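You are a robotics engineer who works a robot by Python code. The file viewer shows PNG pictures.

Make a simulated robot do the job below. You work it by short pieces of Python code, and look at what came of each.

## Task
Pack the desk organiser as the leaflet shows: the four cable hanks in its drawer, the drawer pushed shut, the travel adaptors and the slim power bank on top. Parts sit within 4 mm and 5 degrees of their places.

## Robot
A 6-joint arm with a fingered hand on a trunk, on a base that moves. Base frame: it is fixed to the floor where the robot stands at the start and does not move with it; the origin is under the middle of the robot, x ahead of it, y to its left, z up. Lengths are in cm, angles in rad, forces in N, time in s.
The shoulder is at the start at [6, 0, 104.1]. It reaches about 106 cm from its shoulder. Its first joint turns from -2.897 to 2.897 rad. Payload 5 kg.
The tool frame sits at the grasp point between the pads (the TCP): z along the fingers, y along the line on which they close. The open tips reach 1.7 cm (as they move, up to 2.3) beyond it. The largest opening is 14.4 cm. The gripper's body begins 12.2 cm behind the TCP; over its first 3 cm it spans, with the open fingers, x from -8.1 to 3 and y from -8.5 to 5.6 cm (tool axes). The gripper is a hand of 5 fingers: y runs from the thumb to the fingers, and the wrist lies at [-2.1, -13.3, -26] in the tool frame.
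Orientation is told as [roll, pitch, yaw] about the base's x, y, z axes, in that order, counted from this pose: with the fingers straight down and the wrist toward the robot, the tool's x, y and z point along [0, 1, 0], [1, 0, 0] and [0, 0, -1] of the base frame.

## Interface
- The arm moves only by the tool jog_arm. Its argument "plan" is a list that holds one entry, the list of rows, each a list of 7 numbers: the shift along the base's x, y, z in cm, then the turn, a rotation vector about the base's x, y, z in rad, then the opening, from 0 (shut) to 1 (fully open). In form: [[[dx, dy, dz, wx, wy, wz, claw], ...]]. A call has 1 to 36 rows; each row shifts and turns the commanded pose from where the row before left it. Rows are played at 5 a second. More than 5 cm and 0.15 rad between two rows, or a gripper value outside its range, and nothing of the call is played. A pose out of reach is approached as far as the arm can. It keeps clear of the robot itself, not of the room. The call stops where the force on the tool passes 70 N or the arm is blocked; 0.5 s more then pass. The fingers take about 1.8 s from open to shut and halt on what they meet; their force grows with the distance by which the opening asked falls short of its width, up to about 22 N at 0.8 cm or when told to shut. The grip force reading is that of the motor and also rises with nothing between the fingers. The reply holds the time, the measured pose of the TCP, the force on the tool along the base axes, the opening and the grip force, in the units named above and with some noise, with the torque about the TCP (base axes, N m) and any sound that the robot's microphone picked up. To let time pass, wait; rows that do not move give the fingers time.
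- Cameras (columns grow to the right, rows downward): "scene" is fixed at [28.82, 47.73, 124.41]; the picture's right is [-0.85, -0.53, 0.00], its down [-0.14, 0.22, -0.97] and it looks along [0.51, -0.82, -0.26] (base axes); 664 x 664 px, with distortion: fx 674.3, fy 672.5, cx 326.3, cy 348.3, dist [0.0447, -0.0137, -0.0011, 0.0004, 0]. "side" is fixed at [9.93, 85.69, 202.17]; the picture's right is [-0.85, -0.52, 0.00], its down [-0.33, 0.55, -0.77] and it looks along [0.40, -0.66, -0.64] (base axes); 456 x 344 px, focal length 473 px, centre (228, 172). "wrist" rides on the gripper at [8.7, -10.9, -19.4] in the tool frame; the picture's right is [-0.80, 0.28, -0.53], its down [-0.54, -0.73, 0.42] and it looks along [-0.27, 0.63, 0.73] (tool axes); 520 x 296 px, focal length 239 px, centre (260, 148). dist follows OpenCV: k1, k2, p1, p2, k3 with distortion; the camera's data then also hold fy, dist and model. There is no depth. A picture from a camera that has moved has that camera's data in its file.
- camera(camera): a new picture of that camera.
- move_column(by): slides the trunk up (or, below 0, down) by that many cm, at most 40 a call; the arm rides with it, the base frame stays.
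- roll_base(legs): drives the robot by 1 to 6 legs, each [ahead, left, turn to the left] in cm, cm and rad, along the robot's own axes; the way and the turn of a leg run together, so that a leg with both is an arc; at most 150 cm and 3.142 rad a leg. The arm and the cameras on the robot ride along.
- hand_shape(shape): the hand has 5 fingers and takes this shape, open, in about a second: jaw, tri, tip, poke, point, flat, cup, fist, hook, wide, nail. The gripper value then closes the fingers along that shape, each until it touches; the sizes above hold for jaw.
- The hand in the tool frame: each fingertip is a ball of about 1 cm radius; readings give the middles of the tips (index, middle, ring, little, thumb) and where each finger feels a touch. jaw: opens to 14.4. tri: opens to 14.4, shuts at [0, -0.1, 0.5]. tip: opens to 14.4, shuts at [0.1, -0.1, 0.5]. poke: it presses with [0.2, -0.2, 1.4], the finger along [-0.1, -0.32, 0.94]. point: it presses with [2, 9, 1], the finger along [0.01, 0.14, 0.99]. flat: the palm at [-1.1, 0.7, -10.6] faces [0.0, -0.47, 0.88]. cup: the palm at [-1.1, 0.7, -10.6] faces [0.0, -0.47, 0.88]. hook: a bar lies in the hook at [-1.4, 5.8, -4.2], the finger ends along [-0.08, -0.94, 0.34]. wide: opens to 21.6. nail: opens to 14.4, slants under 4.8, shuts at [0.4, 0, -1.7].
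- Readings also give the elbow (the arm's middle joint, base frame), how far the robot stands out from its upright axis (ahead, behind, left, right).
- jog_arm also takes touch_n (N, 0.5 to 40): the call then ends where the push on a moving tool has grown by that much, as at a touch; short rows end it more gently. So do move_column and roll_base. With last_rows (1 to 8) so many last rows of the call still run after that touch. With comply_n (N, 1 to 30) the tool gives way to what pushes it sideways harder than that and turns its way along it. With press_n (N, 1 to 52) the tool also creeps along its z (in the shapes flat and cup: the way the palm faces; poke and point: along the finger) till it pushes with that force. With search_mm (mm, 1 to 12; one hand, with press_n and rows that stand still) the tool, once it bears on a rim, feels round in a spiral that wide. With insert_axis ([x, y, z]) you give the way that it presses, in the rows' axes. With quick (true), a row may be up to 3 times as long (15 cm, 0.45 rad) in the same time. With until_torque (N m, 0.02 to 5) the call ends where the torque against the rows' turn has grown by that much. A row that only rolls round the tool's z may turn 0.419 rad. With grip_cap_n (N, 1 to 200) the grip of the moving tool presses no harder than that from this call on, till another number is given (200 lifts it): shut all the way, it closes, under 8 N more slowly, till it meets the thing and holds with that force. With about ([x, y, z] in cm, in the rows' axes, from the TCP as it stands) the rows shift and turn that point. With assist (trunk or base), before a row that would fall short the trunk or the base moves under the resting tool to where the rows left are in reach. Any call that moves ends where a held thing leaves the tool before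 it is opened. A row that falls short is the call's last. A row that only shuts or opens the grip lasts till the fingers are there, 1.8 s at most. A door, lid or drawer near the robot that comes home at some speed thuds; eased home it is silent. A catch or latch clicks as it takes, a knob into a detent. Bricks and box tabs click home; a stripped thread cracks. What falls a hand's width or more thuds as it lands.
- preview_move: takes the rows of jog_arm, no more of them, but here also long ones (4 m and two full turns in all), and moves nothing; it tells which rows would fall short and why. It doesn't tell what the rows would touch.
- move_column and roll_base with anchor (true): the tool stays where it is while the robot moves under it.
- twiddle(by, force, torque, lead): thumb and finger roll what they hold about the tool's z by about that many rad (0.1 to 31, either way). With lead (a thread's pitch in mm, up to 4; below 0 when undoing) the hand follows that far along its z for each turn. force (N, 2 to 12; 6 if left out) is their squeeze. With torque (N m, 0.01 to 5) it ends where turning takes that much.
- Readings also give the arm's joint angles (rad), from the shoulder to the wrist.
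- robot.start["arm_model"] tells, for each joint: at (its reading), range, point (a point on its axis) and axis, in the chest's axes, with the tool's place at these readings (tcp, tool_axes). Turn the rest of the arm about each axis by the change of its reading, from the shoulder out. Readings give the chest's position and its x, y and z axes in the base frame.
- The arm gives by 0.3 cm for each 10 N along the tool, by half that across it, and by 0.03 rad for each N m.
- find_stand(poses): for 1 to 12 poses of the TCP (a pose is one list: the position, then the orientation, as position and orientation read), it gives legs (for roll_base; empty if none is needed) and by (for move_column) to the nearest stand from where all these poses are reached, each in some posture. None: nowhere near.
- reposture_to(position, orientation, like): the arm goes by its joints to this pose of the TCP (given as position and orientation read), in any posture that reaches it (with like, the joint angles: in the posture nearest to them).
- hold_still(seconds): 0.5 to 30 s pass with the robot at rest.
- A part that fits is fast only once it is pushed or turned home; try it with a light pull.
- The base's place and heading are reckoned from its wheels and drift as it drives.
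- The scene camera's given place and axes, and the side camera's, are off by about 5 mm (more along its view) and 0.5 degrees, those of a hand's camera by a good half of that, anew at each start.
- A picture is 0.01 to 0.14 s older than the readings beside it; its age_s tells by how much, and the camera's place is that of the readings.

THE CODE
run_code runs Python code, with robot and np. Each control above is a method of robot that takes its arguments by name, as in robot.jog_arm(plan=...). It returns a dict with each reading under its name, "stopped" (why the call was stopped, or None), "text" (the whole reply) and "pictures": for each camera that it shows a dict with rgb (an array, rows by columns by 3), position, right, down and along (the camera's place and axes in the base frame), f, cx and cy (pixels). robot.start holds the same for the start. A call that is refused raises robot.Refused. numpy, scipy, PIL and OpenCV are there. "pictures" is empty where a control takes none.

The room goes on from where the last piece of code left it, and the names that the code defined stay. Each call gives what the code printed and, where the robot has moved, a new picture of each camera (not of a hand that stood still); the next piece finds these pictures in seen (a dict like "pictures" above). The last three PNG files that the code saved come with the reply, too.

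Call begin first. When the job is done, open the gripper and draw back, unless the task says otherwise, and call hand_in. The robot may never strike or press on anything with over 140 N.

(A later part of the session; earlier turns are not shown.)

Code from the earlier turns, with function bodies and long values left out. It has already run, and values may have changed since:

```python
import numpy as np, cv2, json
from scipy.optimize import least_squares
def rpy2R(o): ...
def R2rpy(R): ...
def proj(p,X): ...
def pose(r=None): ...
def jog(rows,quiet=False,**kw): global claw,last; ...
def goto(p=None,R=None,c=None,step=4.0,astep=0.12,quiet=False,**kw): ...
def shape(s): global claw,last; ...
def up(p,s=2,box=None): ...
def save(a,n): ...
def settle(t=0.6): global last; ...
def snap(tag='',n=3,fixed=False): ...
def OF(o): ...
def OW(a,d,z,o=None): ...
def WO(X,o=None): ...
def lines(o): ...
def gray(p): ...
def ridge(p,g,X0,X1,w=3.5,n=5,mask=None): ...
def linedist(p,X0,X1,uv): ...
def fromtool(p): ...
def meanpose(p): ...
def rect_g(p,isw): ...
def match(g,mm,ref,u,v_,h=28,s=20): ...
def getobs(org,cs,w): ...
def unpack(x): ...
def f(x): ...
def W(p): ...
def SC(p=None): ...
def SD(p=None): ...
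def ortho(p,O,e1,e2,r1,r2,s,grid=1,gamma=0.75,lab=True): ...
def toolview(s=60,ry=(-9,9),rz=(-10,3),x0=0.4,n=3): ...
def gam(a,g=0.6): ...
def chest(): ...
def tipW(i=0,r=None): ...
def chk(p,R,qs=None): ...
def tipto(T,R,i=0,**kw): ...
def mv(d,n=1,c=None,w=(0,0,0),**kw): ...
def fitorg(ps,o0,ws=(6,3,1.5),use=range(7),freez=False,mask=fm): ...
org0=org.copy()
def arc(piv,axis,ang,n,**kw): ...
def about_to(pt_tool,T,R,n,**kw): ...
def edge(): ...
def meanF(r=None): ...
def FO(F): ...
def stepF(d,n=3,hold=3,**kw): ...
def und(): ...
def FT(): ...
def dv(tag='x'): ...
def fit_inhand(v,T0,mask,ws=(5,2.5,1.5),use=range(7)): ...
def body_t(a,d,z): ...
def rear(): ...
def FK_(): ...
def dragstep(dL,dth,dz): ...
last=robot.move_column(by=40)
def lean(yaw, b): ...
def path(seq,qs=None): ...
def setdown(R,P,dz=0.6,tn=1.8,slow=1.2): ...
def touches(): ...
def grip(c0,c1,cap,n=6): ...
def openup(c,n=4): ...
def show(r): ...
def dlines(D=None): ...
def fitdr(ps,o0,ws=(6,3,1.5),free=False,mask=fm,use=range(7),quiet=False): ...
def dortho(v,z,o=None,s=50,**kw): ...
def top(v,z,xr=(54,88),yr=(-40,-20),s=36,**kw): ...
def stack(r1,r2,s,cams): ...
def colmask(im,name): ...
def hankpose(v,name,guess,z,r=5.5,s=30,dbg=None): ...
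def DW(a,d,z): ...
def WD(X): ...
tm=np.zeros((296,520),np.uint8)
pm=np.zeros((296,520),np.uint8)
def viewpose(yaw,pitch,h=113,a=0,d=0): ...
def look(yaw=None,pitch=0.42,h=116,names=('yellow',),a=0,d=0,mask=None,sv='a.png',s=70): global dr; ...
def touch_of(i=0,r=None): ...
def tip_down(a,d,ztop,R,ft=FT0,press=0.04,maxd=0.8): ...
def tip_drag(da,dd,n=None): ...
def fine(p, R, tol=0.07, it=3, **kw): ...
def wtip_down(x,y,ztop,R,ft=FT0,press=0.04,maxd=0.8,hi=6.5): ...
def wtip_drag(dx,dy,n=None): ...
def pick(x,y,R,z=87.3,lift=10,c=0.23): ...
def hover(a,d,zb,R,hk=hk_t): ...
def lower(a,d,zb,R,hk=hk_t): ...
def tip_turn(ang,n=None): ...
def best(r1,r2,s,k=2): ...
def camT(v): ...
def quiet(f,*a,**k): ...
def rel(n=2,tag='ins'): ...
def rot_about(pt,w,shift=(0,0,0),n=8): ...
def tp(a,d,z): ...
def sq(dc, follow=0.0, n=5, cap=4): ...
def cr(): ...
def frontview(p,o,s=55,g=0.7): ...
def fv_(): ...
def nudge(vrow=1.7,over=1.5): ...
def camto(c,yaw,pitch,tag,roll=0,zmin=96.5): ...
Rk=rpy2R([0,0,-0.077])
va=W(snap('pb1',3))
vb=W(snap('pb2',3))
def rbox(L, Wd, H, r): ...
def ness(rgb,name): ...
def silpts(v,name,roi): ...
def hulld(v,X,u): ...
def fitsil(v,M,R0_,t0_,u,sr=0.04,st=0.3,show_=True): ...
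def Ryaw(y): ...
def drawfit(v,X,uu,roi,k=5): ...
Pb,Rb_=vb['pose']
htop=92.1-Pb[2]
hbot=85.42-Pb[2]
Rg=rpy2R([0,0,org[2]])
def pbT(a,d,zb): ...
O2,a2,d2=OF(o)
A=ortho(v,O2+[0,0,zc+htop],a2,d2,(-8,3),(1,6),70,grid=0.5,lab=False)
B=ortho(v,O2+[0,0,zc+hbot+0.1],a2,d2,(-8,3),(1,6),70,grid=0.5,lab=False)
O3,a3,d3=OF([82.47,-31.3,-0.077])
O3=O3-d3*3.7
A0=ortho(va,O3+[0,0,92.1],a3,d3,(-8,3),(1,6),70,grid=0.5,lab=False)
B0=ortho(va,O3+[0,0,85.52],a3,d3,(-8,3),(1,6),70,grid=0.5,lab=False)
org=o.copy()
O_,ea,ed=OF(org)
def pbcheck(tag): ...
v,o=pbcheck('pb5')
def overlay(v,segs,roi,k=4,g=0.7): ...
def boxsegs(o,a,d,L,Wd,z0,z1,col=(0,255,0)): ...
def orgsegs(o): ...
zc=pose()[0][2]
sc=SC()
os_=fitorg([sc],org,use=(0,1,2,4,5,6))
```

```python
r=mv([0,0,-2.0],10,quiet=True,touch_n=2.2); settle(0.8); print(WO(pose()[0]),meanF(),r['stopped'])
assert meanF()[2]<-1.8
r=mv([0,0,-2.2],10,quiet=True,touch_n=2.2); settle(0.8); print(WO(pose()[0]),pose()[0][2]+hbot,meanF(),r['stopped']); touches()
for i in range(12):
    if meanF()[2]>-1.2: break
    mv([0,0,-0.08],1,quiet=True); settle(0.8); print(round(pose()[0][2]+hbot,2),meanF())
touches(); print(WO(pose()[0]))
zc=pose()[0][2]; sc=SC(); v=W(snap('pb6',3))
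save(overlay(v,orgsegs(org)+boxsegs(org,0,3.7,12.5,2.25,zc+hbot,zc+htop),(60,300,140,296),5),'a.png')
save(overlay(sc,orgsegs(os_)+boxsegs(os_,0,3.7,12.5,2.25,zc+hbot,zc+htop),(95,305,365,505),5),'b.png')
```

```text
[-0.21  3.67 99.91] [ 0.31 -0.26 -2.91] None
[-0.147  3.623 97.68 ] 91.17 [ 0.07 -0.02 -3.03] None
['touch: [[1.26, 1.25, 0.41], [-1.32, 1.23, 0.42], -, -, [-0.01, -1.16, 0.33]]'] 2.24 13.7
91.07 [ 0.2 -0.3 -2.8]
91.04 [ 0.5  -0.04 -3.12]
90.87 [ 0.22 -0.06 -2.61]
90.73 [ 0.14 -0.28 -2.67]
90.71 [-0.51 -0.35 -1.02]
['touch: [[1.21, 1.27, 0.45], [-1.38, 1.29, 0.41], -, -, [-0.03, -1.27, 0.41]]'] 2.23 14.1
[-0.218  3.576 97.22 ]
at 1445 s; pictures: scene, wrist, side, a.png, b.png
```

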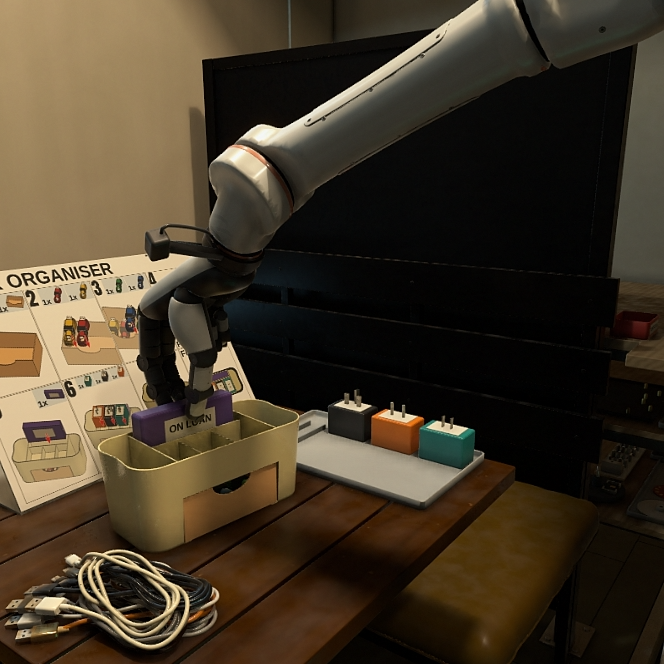

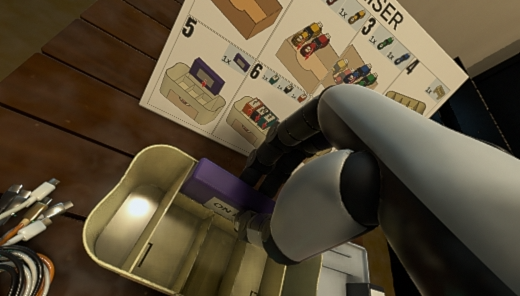

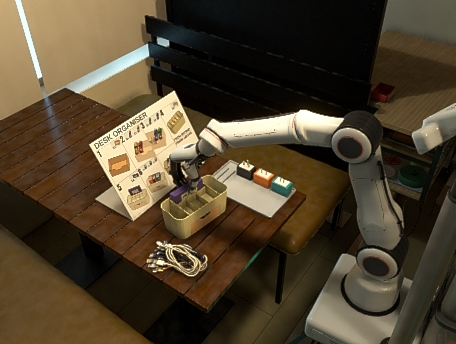

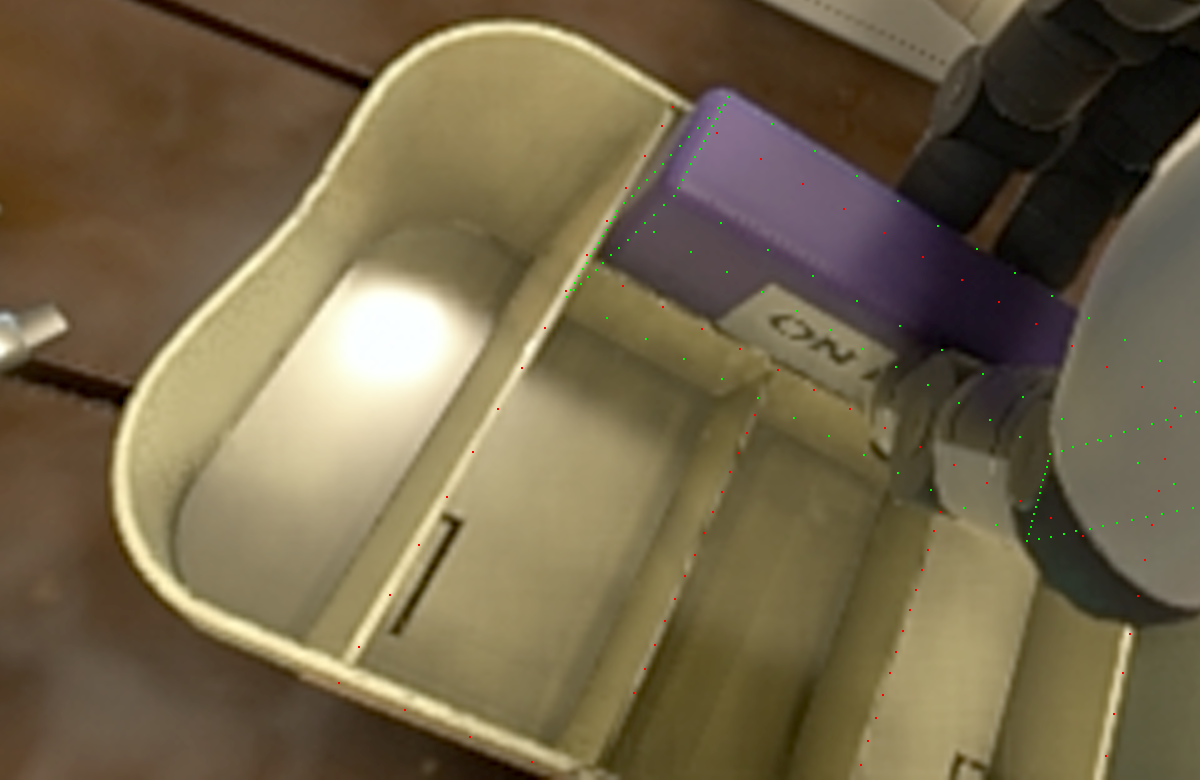

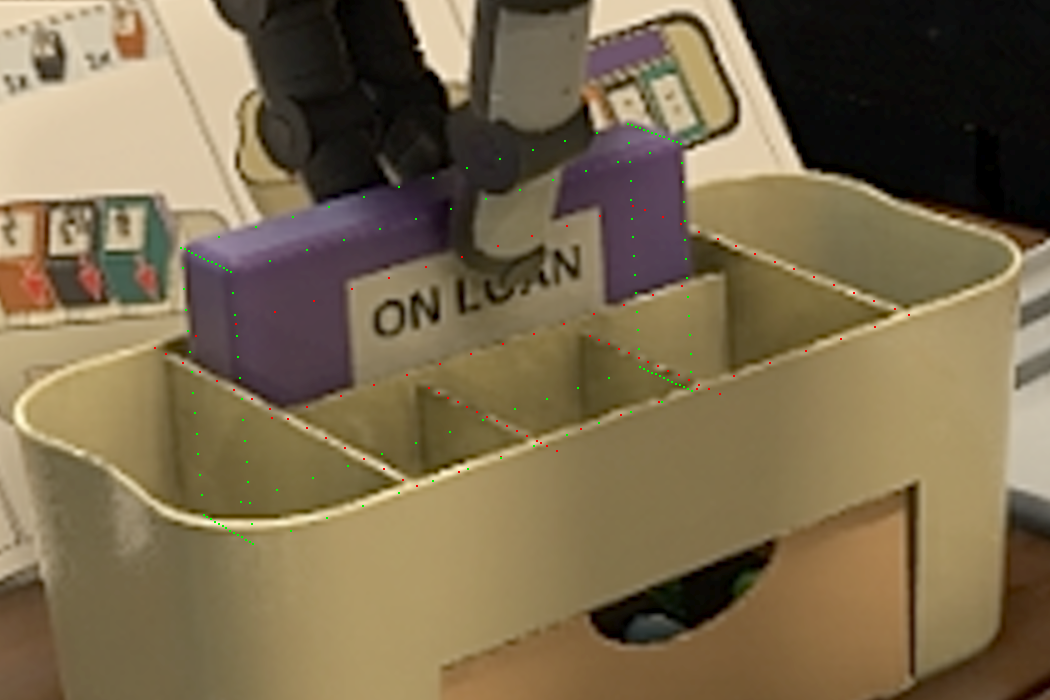

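```python
mv([0,0,-0.04],1,quiet=True); settle(0.6); print(meanF())
jog([[0,0,0,0,0,0,0.0]]*3,grip_cap_n=3,quiet=True); openup(0.2,5); openup(0.26,3)
mv([0,0,2],5,quiet=True); mv([0,0,6],3,quiet=True); shape('point')
def topview(a=0,d=3.7,h=122,yaw=None,pitch=0.3,zmin=100.5,tag='top',use=range(7)):
    yaw=org[2]-0.9 if yaw is None else yaw
    v=camto(OW(a,d,h),yaw,pitch,tag,zmin=zmin); o=fitorg([v],org,mask=pm,use=use); v['o']=o; print('cam',WO(v['position'],o)); return v,o
v,o=topview(use=(0,1,2,4,5,6))
O2,a2,d2=OF(o)
save(np.vstack([ortho(v,O2+[0,0,97.25],a2,d2,(-8,8),(0.5,6.5),70,grid=0.5,lab=False),ortho(v,O2+[0,0,94.87],a2,d2,(-8,8),(-6.5,6.5),70,grid=0.5,lab=False)]),'a.png')
```

```text
[-0.6   0.19 -0.49]
[] 2.91 0.1
[] 3.75 0.1
t 1454.9 pos [83.29, -8.63, 105.27] ori [-0.006, -0.002, -0.246] F [-0.2, 0.6, -0.6] w 0.0 gf 0.2 stop 
[[2.03, 9.62, -0.35], [-1.34, -1.13, -7.53], [-3.5, -1.57, -8.34], [-5.23, -1.49, -8.7], [4.12, 5.16, -3.3]]
[ 77.46 -16.85 103.07] [ 0.    0.3  -1.13] [ 0.09  0.32  1.46 -0.73  1.42  0.73] err 0.00
org [79.62  -8.148 -0.235 94.875] n 25 med 0.11
cam [  0.398   4.007 124.762]
at 1457 s; pictures: scene, wrist, side, a.png
```

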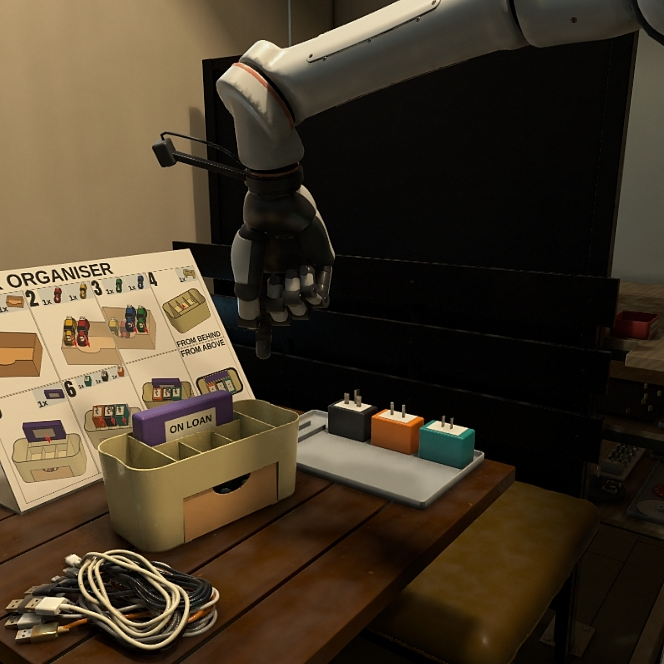

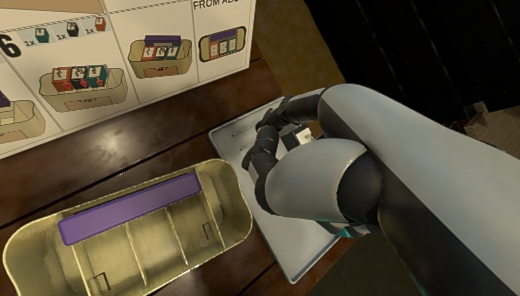

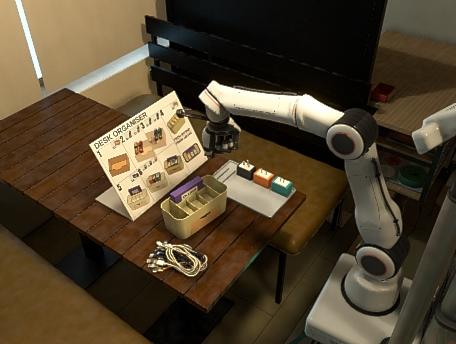

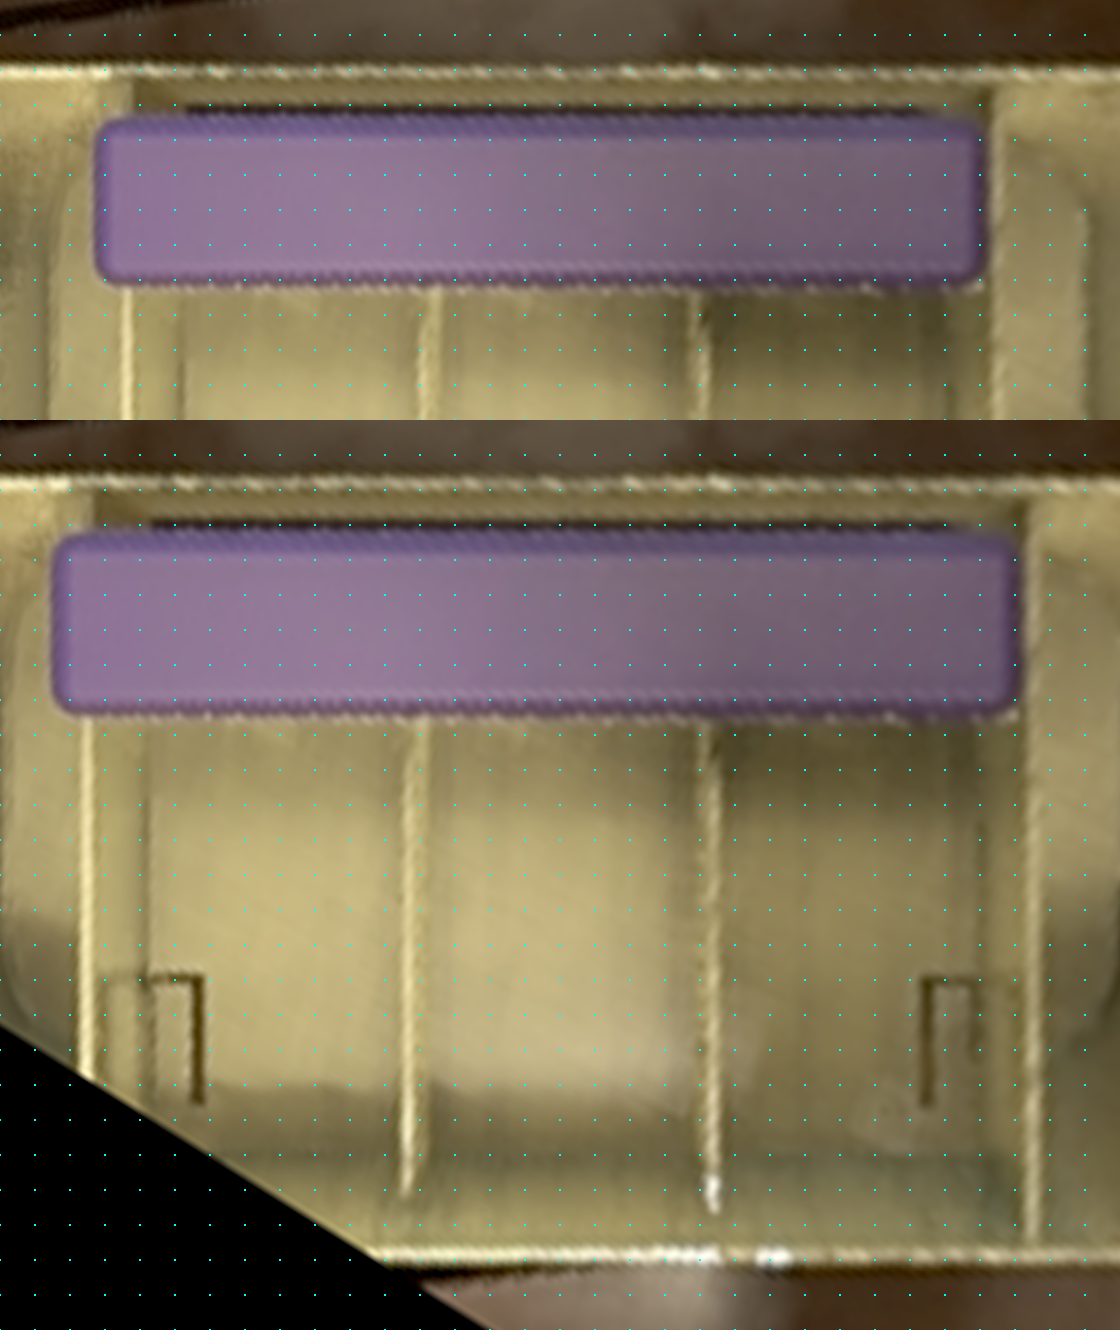

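```python
org[:3]=(org[:3]+o[:3])/2; O_,ea,ed=OF(org)
Rq=rpy2R([0,0,org[2]])
goto(tp(-8.4,3.6,101),Rq,step=3,quiet=True); goto(tp(-8.4,3.6,97.3),Rq,step=1.5,quiet=True,touch_n=3); print(fine(tp(-8.1,3.6,96.45),Rq)); touches()
def pbshift(s0,s1_):
    # shift of the bank's label and ends between two scene pictures, in cm along a
    f=lambda s_: cv2.cvtColor(ortho(s_,OW(0,2.5,96),ea,[0,0,1],(-5,7),(-1,1),40,grid=0,gamma=1),cv2.COLOR_RGB2GRAY).astype(np.float32)
    a_,b_=f(s0),f(s1_); M=np.eye(2,3,dtype=np.float32); _,M=cv2.findTransformECC(a_,b_,M,cv2.MOTION_TRANSLATION); return M[:,2]/40
sA=SC()
for i in range(12):
    mv(ea*0.1,2,quiet=True); settle(0.6); sh_=pbshift(sA,SC()); print(WO(tipW()).round(2),touch_of(),sh_.round(2))
    if sh_[0]>0.2: break
mv(-ea*0.8,3,quiet=True); mv([0,0,6],3,quiet=True)
v,o=topview(use=(0,1,2,4,5,6),d=2)
O2,a2,d2=OF(o)
save(np.vstack([ortho(v,O2+[0,0,97.25],a2,d2,(-8,8),(0.5,6.5),70,grid=0.5,lab=False),ortho(v,O2+[0,0,94.87],a2,d2,(-8,8),(-6.5,6.5),70,grid=0.5,lab=False)]),'a.png')
```

```text
[-0.002 -0.123 -0.01 ]
[] 13.62 0.0
[-7.72  3.5  96.28] None [0. 0.]
[-7.72  3.5  96.28] None [0. 0.]
[-7.71  3.46 96.28] [0.96, 8.74, -0.74] [0.01 0.01]
[-7.59  3.55 96.36] [1.04, 8.79, -0.6] [0.16 0.01]
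[-7.38  3.47 96.36] [1.02, 8.75, -0.6] [0.26 0.  ]
[ 75.74 -16.5  103.07] [ 0.    0.3  -1.13] [ 0.09  0.27  1.53 -0.72  1.4   0.74] err 0.00
org [79.708 -8.181 -0.236 94.875] n 26 med 0.1
cam [  0.311   2.129 124.769]
at 1478 s; pictures: scene, wrist, side, a.png
```

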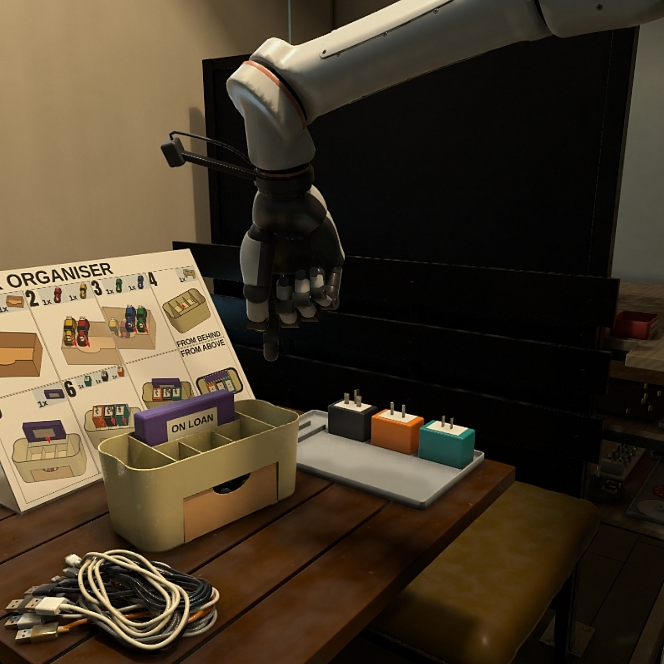

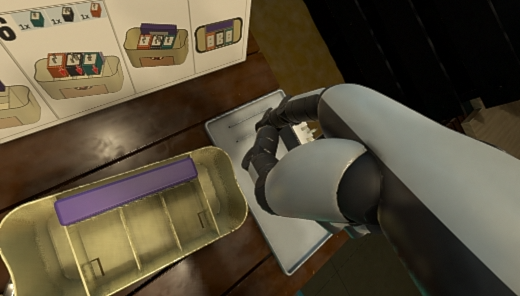

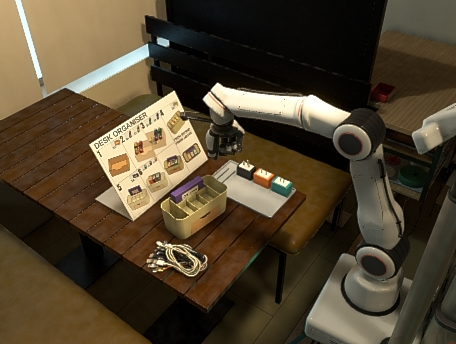

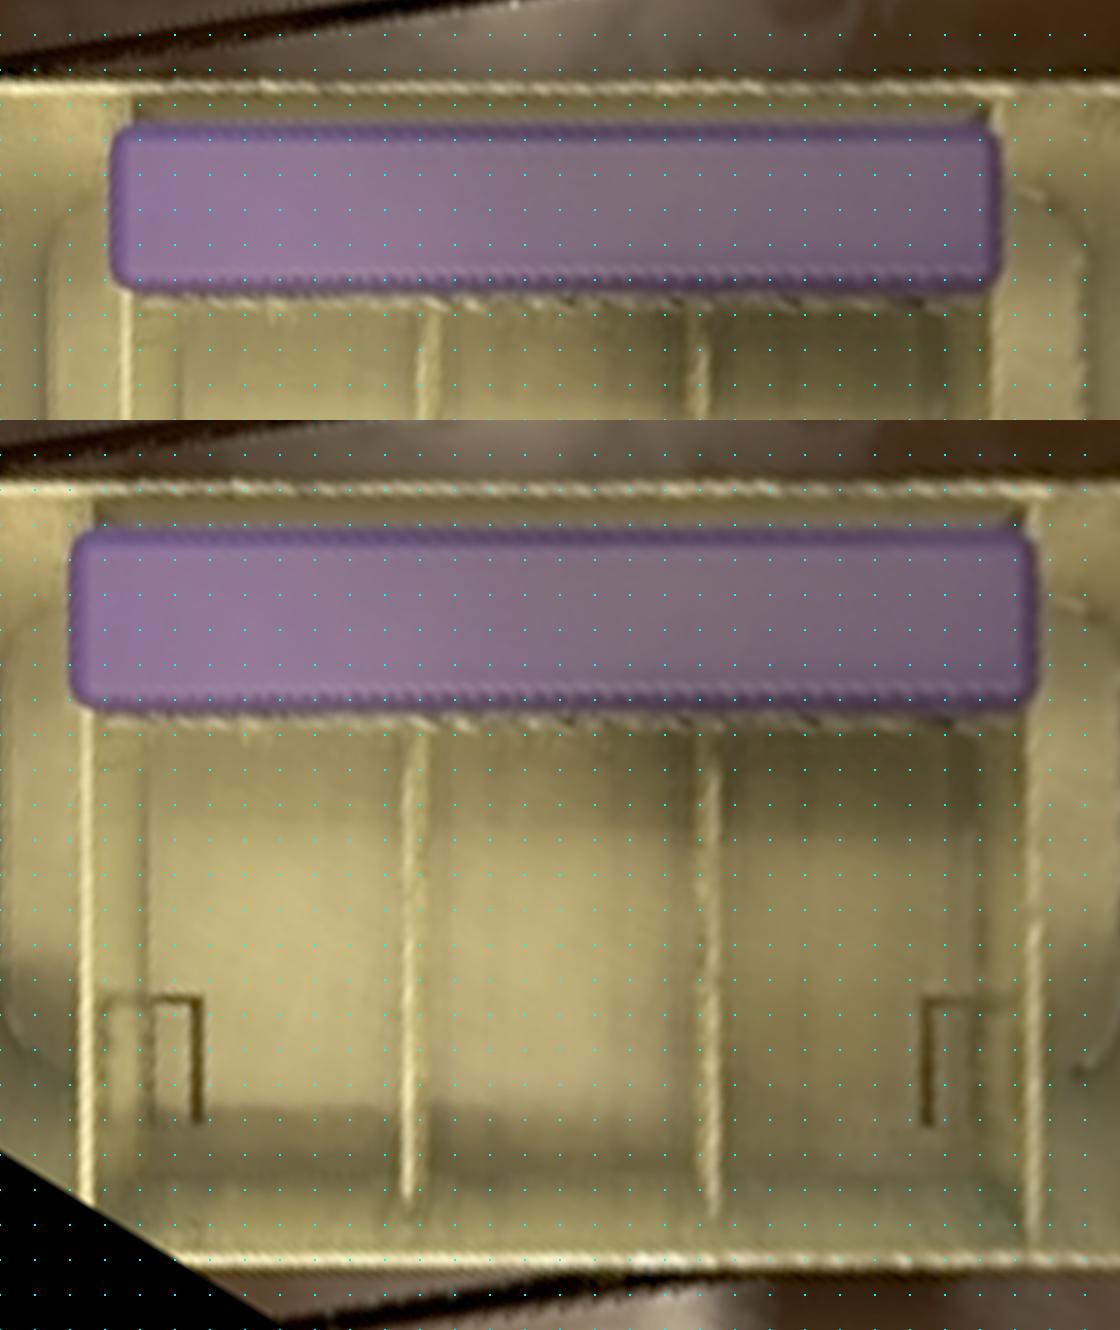

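```python
org[:3]=[79.70,-8.10,-0.235]; O_,ea,ed=OF(org)
Rg=rpy2R([0,0,org[2]]); P=OW(-0.03,3.58,97.15)
goto(P+[0,0,9],Rg,step=3,quiet=True); shape('tri'); openup(0.27,8)
goto(P+[0,0,2.8],Rg,step=2,quiet=True); fine(P+[0,0,2.6],Rg); goto(P+[0,0,0.1],Rg,step=0.5,quiet=True,touch_n=3); print(fine(P,Rg)); touches()
sA=SC()
grip(0.2,0.05,5,n=8); grip(None,0.0,12,n=3); print(meanF(),pbshift(sA,SC()))
mv([0,0,0.25],3,quiet=True); settle(0.6); print(meanF(),pbshift(sA,SC()))
mv(ed*0.15+ea*0.03,3,quiet=True); settle(0.6); print(WO(pose()[0]),pbshift(sA,SC()))
for i in range(8):
    mv([0,0,-0.07],1,quiet=True); settle(0.8); print(pose()[0][2],meanF())
    if meanF()[2]>-1.0: break
print(pbshift(sA,SC()))
jog([[0,0,0,0,0,0,0.0]]*3,grip_cap_n=3,quiet=True); openup(0.2,5); openup(0.26,3); print(pbshift(sA,SC()))
mv([0,0,2],5,quiet=True); mv([0,0,6],3,quiet=True); shape('point')
v,o=topview(use=(0,1,2,4,5,6),d=2)
O2,a2,d2=OF(o)
save(np.vstack([ortho(v,O2+[0,0,97.25],a2,d2,(-8,8),(0.5,6.5),70,grid=0.5,lab=False),ortho(v,O2+[0,0,94.87],a2,d2,(-8,8),(-6.5,6.5),70,grid=0.5,lab=False)]),'a.png')
```

```text
t 1480.7 pos [83.15, -8.9, 106.23] ori [0.0, -0.001, -0.234] F [0.0, -0.2, 0.4] w 13.47 gf 0.0 stop 
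[[1.19, 8.1, 0.48], [-1.23, 7.21, 0.62], [-3.51, -1.18, -8.21], [-5.15, -1.31, -9.09], [0.2, -7.66, 0.49]]
[] 4.01 0.0
[-0.069  0.054  0.06 ]
[] 4.01 0.0
['touch: [[1.29, 1.12, 0.52], [-1.23, 1.09, 0.6], -, -, [-0.03, -1.24, 0.55]]'] 1.76 5.4
['touch: [[1.3, 1.24, 0.63], [-1.22, 1.21, 0.53], -, -, [-0.09, -1.32, 0.39]]'] 1.87 11.8
[-0.73 -0.7   0.42] [-0.029  0.004]
[-0.01 -0.08 -3.07] [-0.051 -0.114]
[ 0.046  3.672 97.31 ] [-0.027 -0.177]
97.18 [-0.31  0.05 -2.92]
97.14 [ 0.16 -0.05 -1.87]
97.13 [-0.34  0.15  0.2 ]
[-0.132 -0.072]
[] 2.64 0.0
[] 3.21 0.1
[-0.131 -0.063]
t 1521.3 pos [83.29, -8.86, 105.33] ori [0.001, 0.002, -0.241] F [0.3, 0.3, -0.2] w 0.0 gf 0.0 stop 
[[2.03, 9.35, -0.19], [-1.23, -0.98, -7.82], [-3.5, -1.52, -8.28], [-5.25, -1.5, -8.91], [2.57, 4.78, -4.02]]
[ 75.76 -16.5  103.07] [ 0.    0.3  -1.14] [ 0.09  0.27  1.53 -0.72  1.41  0.74] err 0.00
org [79.679 -8.122 -0.237 94.875] n 27 med 0.09
cam [  0.362   2.248 124.777]
at 1524 s; pictures: scene, wrist, side, a.png
```

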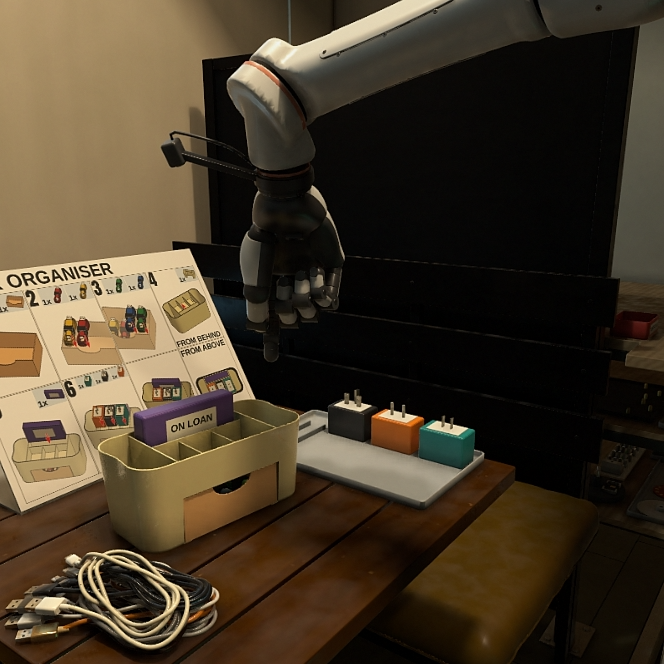

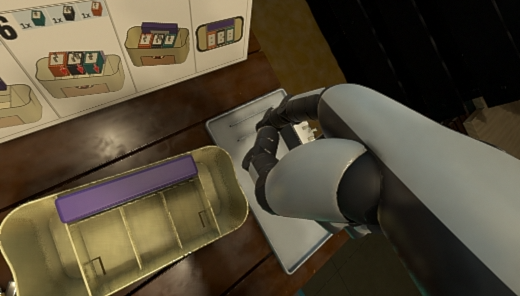

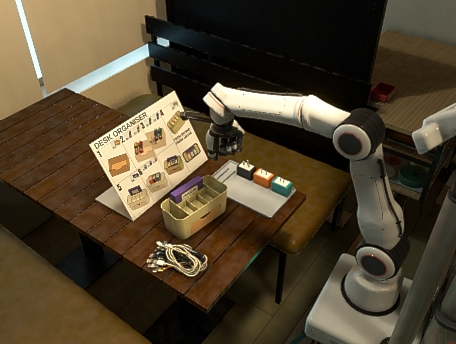

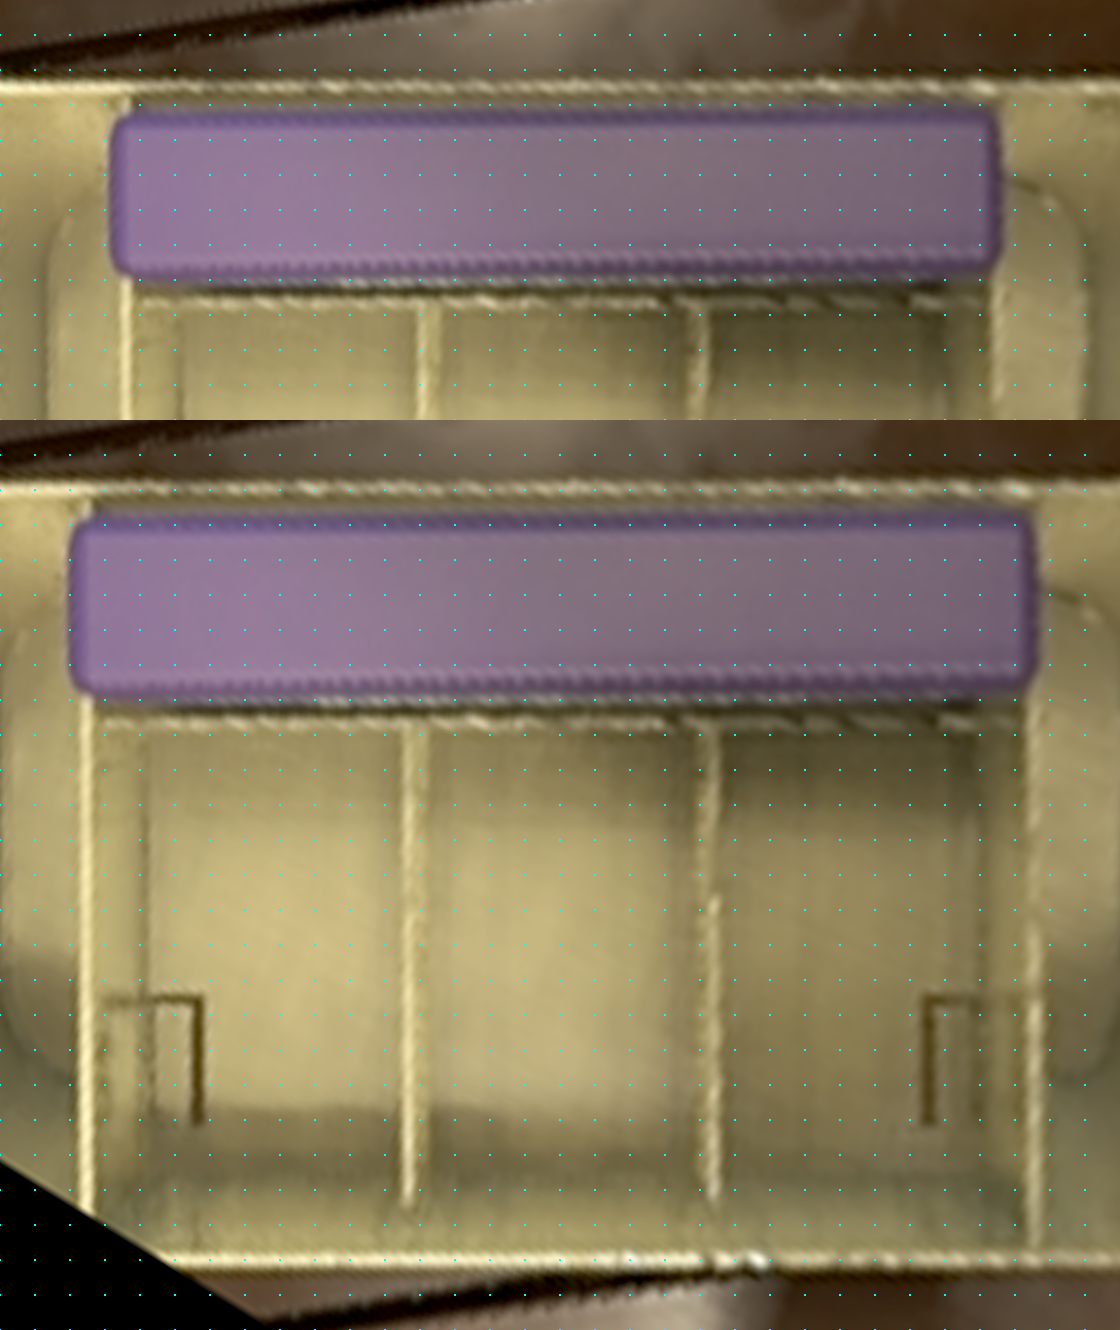

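```python
AD={'orange':(68.03,-35.7),'teal':(60.15,-35.1),'black':(75.9,-36.3)}
Ra_=rpy2R([0,0,-0.075-np.pi/2]); Rd_=rpy2R([0,0,org[2]-np.pi/2])
for k,(x,y) in AD.items(): path([([x,y,101],Ra_),([x,y,89.8],Ra_)])
path([(OW(a,-1.55,96),Rd_) for a in (-4.5,0,4.5)])
def adhover(name):
    x,y=AD[name]; P=np.array([x,y,89.8])-Ra_@[0,-0.05,0]
    if pose()[0][2]<102: goto([*pose()[0][:2],103],quiet=True)
    goto(P+[0,0,13.5],Ra_,step=3,quiet=True)
    if last['shape']!='tri': shape('tri')
    openup(0.4,8); goto(P+[0,0,4.5],Ra_,step=2.5,quiet=True); print(fine(P+[0,0,4.2],Ra_))
    v=W(snap('ad',3)); save(top(v,89.9,xr=(x-6,x+6),yr=(y-5,y+5),s=60,grid=1),'a.png'); print([tipW(i).round(2) for i in (0,1,4)])
    return P
P=adhover('orange')
```

```text
[ 68.03 -35.7  101.  ] [ 0.    0.   -1.65] [ 0.28  0.21  1.72 -1.09  1.37  1.25] err 0.00
[ 68.03 -35.7   89.8 ] [ 0.    0.   -1.65] [ 0.28  0.33  1.86 -1.1   1.14  1.52] err 0.00
[ 60.15 -35.1  101.  ] [ 0.    0.   -1.65] [ 0.32  0.    1.97 -1.08  1.31  1.27] err 0.00
[ 60.15 -35.1   89.8 ] [ 0.    0.   -1.65] [ 0.32  0.14  2.11 -1.12  1.06  1.58] err 0.00
[ 75.9 -36.3 101. ] [ 0.    0.   -1.65] [ 0.25  0.43  1.43 -1.1   1.47  1.18] err 0.00
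[ 75.9 -36.3  89.8] [ 0.    0.   -1.65] [ 0.25  0.52  1.56 -1.09  1.25  1.43] err 0.00
[79.24 -3.36 96.  ] [ 0.    0.   -1.81] [-0.28  0.65  1.21 -1.21  2.    1.49] err 0.00
[78.19 -7.74 96.  ] [ 0.    0.   -1.81] [-0.22  0.58  1.32 -1.18  1.9   1.51] err 0.00
[ 77.14 -12.12  96.  ] [ 0.    0.   -1.81] [-0.16  0.53  1.4  -1.16  1.82  1.52] err 0.00
t 1527.3 pos [68.17, -35.88, 102.99] ori [-0.004, -0.002, -1.639] F [-0.4, -0.2, -0.7] w 13.7 gf 0.1 stop 
[[1.22, 8.04, 0.45], [-1.32, 7.76, 0.57], [-3.59, -1.25, -8.24], [-5.12, -1.23, -9.03], [0.04, -7.51, 0.49]]
[] 5.7 0.1
[-0.046 -0.    -0.04 ]
[array([ 68.87, -39.74,  93.33]), array([ 66.45, -39.49,  93.51]), array([ 68.33, -31.75,  93.61])]
at 1538 s; pictures: scene, wrist, side, a.png
```

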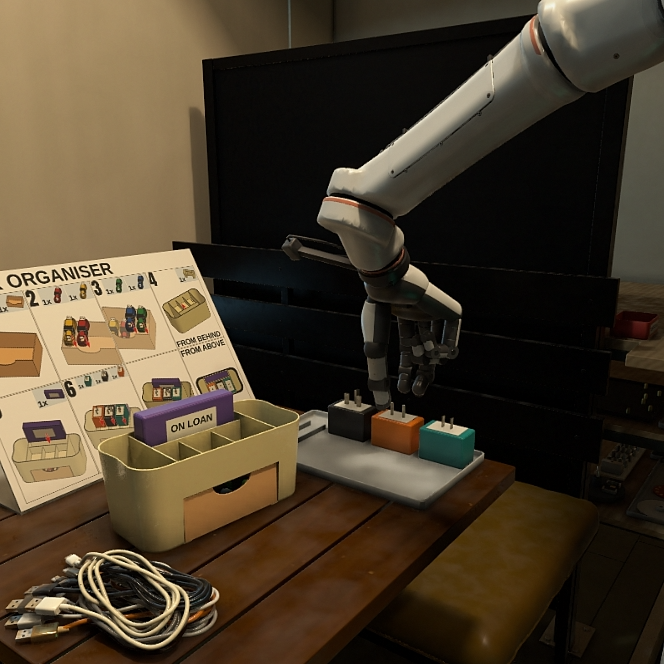

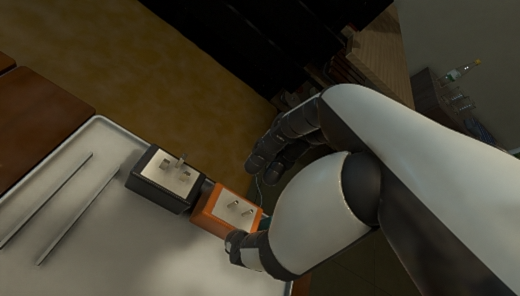

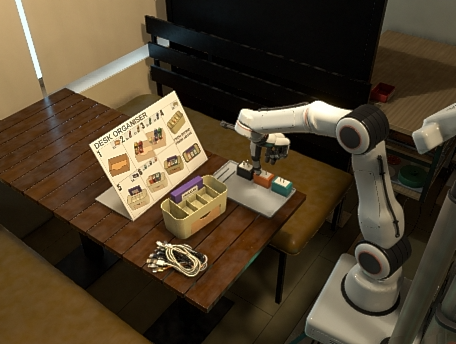

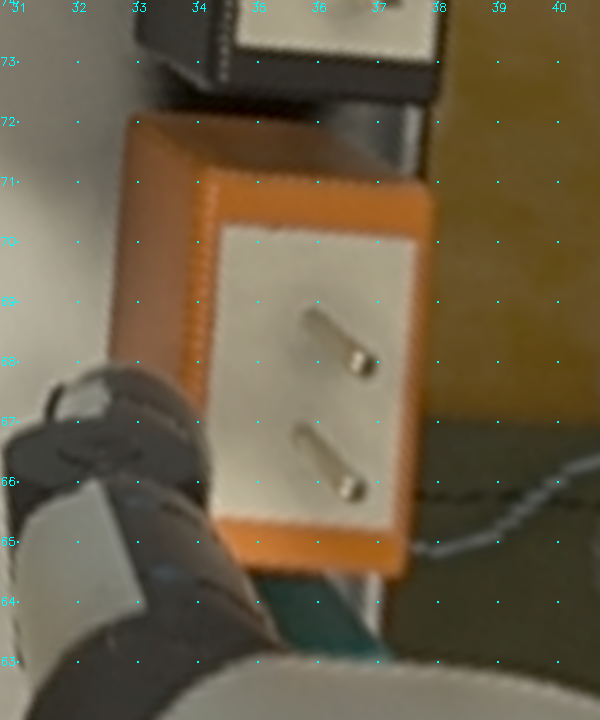

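```python
def adpick(P):
    r=goto(P+[0,0,0.15],Ra_,step=0.5,quiet=True,touch_n=3); settle(0.6)
    assert not any(touch_of(i) for i in range(5)), touches()
    print(fine(P,Ra_,tol=0.08,it=2)); va=W(snap('ad1',3))
    grip(0.33,0.15,5,n=7); grip(None,0.1,10,n=3); print(meanF(),last['fingertips'])
    vb=W(snap('ad2',3))
    mv([0,0,0.6],4,quiet=True); mv([0,0,3],5,quiet=True); settle(0.8); touches(); print(meanF())
    vc=W(snap('ad3',3)); return va,vb,vc
def adcarry(a,zb=96.0):
    goto([*pose()[0][:2],103.8],Ra_,step=2,quiet=True)
    goto(OW(a,-2.0,103.8),Rd_,step=2,quiet=True)
    goto(OW(a,-1.6,zb+4.38),Rd_,step=1,quiet=True,touch_n=3); print(fine(OW(a,-1.6,zb+4.38),Rd_))
P[:2]+=[-0.12,-0.04]
va,vb,vc=adpick(P)
assert touch_of(4) and meanF()[2]<-0.3
adcarry(-4.5,95.5)
v=W(snap('ad4',4)); sc=SC(); zc=pose()[0][2]; print(WO(pose()[0]))
save(np.hstack([up(v_['rgb'][130:296,150:320],3) for v_ in (va,vb,vc)]),'a.png')
save(overlay(v,orgsegs(org)+boxsegs(org,-4.5,-1.55,3.9,6.7,zc-4.38,zc+0.05),(60,320,60,296),4),'b.png')
save(overlay(sc,orgsegs(os_)+boxsegs(os_,-4.5,-1.55,3.9,6.7,zc-4.38,zc+0.05),(95,305,365,505),5),'c.png')
```

```text
[ 0.044 -0.01  -0.03 ]
['touch: [[1.25, 1.96, 0.46], [-1.16, 2.01, 0.5], -, -, [0.04, -2.0, 0.4]]'] 3.72 4.9
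['touch: [[1.19, 2.0, 0.62], [-1.25, 1.95, 0.48], -, -, [0.09, -1.96, 0.38]]'] 3.55 10.2
[ 0.03 -0.23  0.11] [[1.29, 2.83, 0.56], [-1.28, 2.79, 0.45], [-3.64, -0.71, -9.19], [-5.25, -0.81, -9.98], [0.05, -2.76, 0.4]]
['touch: [[1.12, 1.95, 0.63], [-1.27, 2.04, 0.54], -, -, [0.02, -1.92, 0.4]]'] 3.55 10.6
[-0.03  0.13 -0.68]
[-0.062 -0.129 -0.11 ]
[-4.36 -1.63 99.78]
at 1567 s; pictures: scene, wrist, side, a.png, b.png, c.png
```

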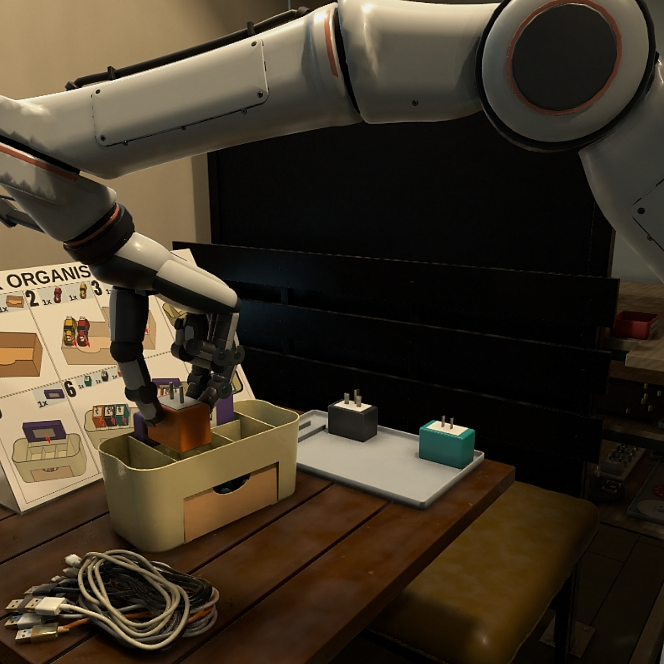

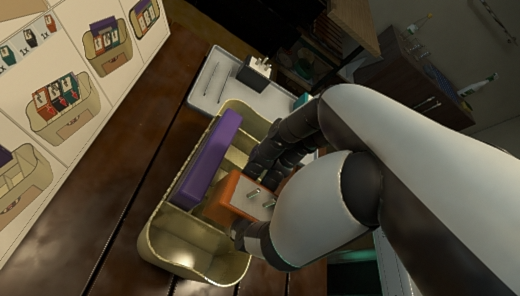

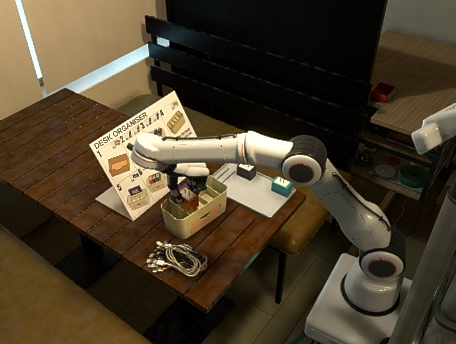

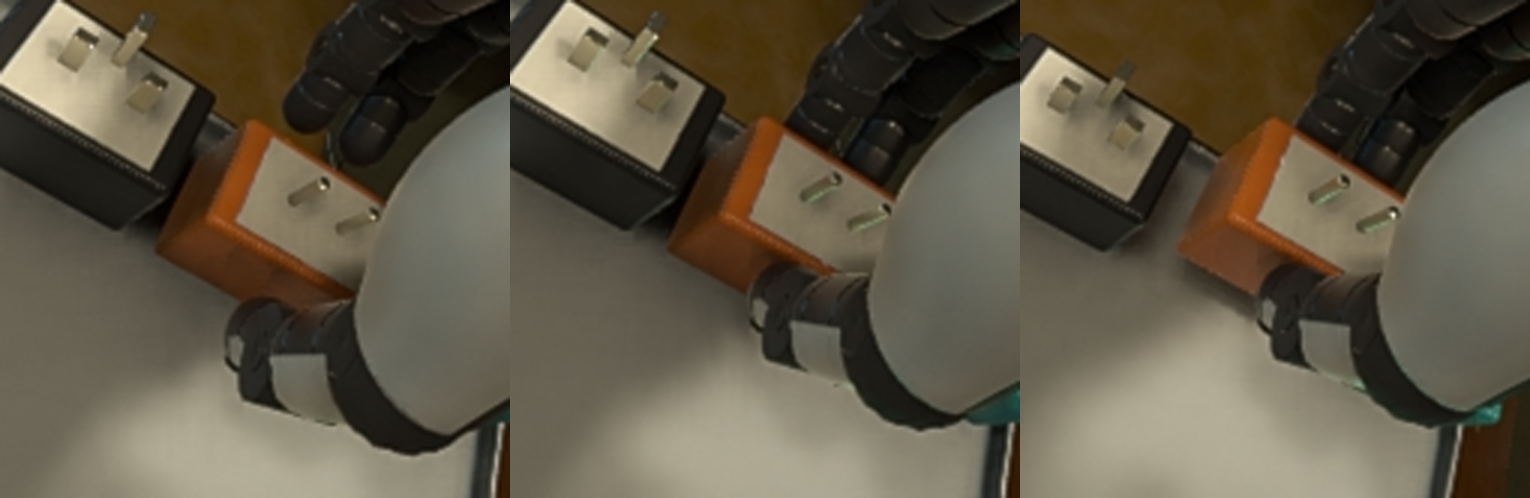

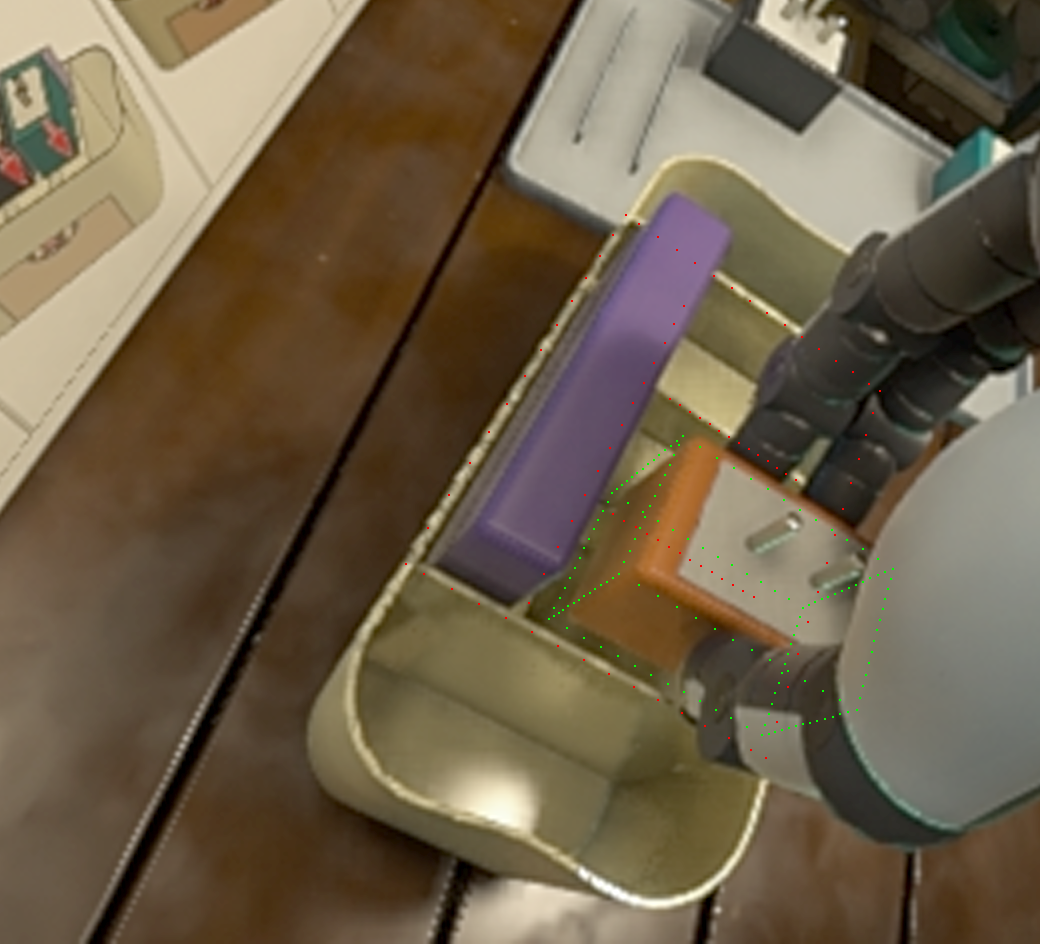

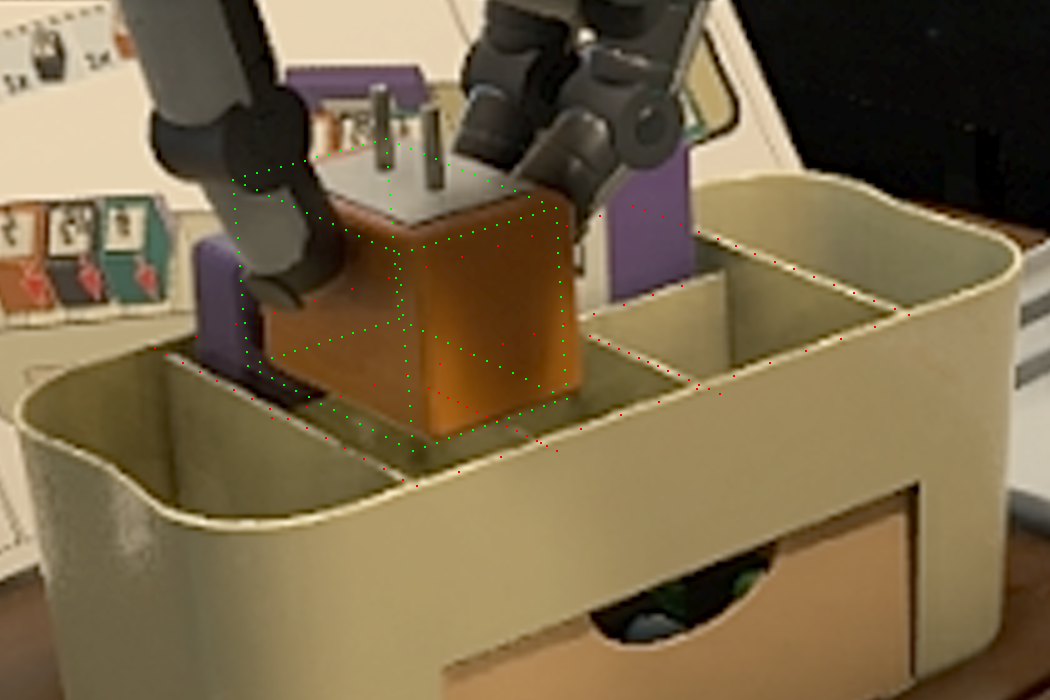

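```python
def fitseg(v,segs,o0,ws=(5,2.5,1.5),fz=False):
    g=gray(v); x=np.r_[o0[:3],0.]
    for w in ws:
        ob=[]
        for a_,b_ in segs:
            u=ridge(v,g,OW(*a_,x)+[0,0,x[3]],OW(*b_,x)+[0,0,x[3]],w,n=max(2,int(np.linalg.norm(np.subtract(a_,b_))/1.2)))
            if len(u)>=1: ob.append((a_,b_,np.array(u)))
        f=lambda y:np.r_[np.concatenate([linedist(v,OW(*a_,y)+[0,0,y[3]],OW(*b_,y)+[0,0,y[3]],u)/0.3 for a_,b_,u in ob]),(y-np.r_[o0[:3],0])/[0.4,0.4,0.01,0.08]]
        r=least_squares(f,x,loss='cauchy'); x=r.x
    print('fit',x,[len(u) for _,_,u in ob],np.median(abs(r.fun)).round(2)); return x
zr=94.875
SEG_L=[((-6.7,5.487,zr),(6.7,5.487,zr)),((-6.764,5.0,zr),(-6.764,-0.5,zr)),((6.764,1.0,zr),(6.764,-1.5,zr))]
def adcheck(a,segs,v=None):
    v=v or W(snap('ad4',4)); x=fitseg(v,segs,org); zc=pose()[0][2]; O2,a2,d2=OF(x)
    A=ortho(v,O2+a2*a-d2*1.55+[0,0,zc+ztp],a2,d2,(-3.5,3.5),(-3,5),70,grid=0.5,lab=False)
    B=ortho(v,O2+a2*a-d2*1.55+[0,0,zc+zbt+0.1],a2,d2,(-3.5,3.5),(-3,5),70,grid=0.5,lab=False)
    print('TCP',WO(pose()[0],x)); return np.hstack([A,B]),x
def adref(name,va):
    global ztp,zbt
    ztp=89.9-va['pose'][0][2]; zbt=85.42-va['pose'][0][2]
    O3,a3,d3=OF([*AD[name],-0.075])
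    return np.hstack([ortho(va,O3+[0,0,z_],a3,d3,(-3.5,3.5),(-3,5),70,grid=0.5,lab=False) for z_ in (89.9,85.52)])
Rf=adref('orange',va); A,x=adcheck(-4.5,SEG_L,v); print(ztp,zbt)
save(np.vstack([Rf,A]),'a.png')
```

```text
fit [79.599 -8.161 -0.238  0.036] [11, 4, 2] 0.03
TCP [-4.439 -1.557 99.78 ]
0.13000000000000966 -4.349999999999994
at 1567 s; pictures: a.png
```

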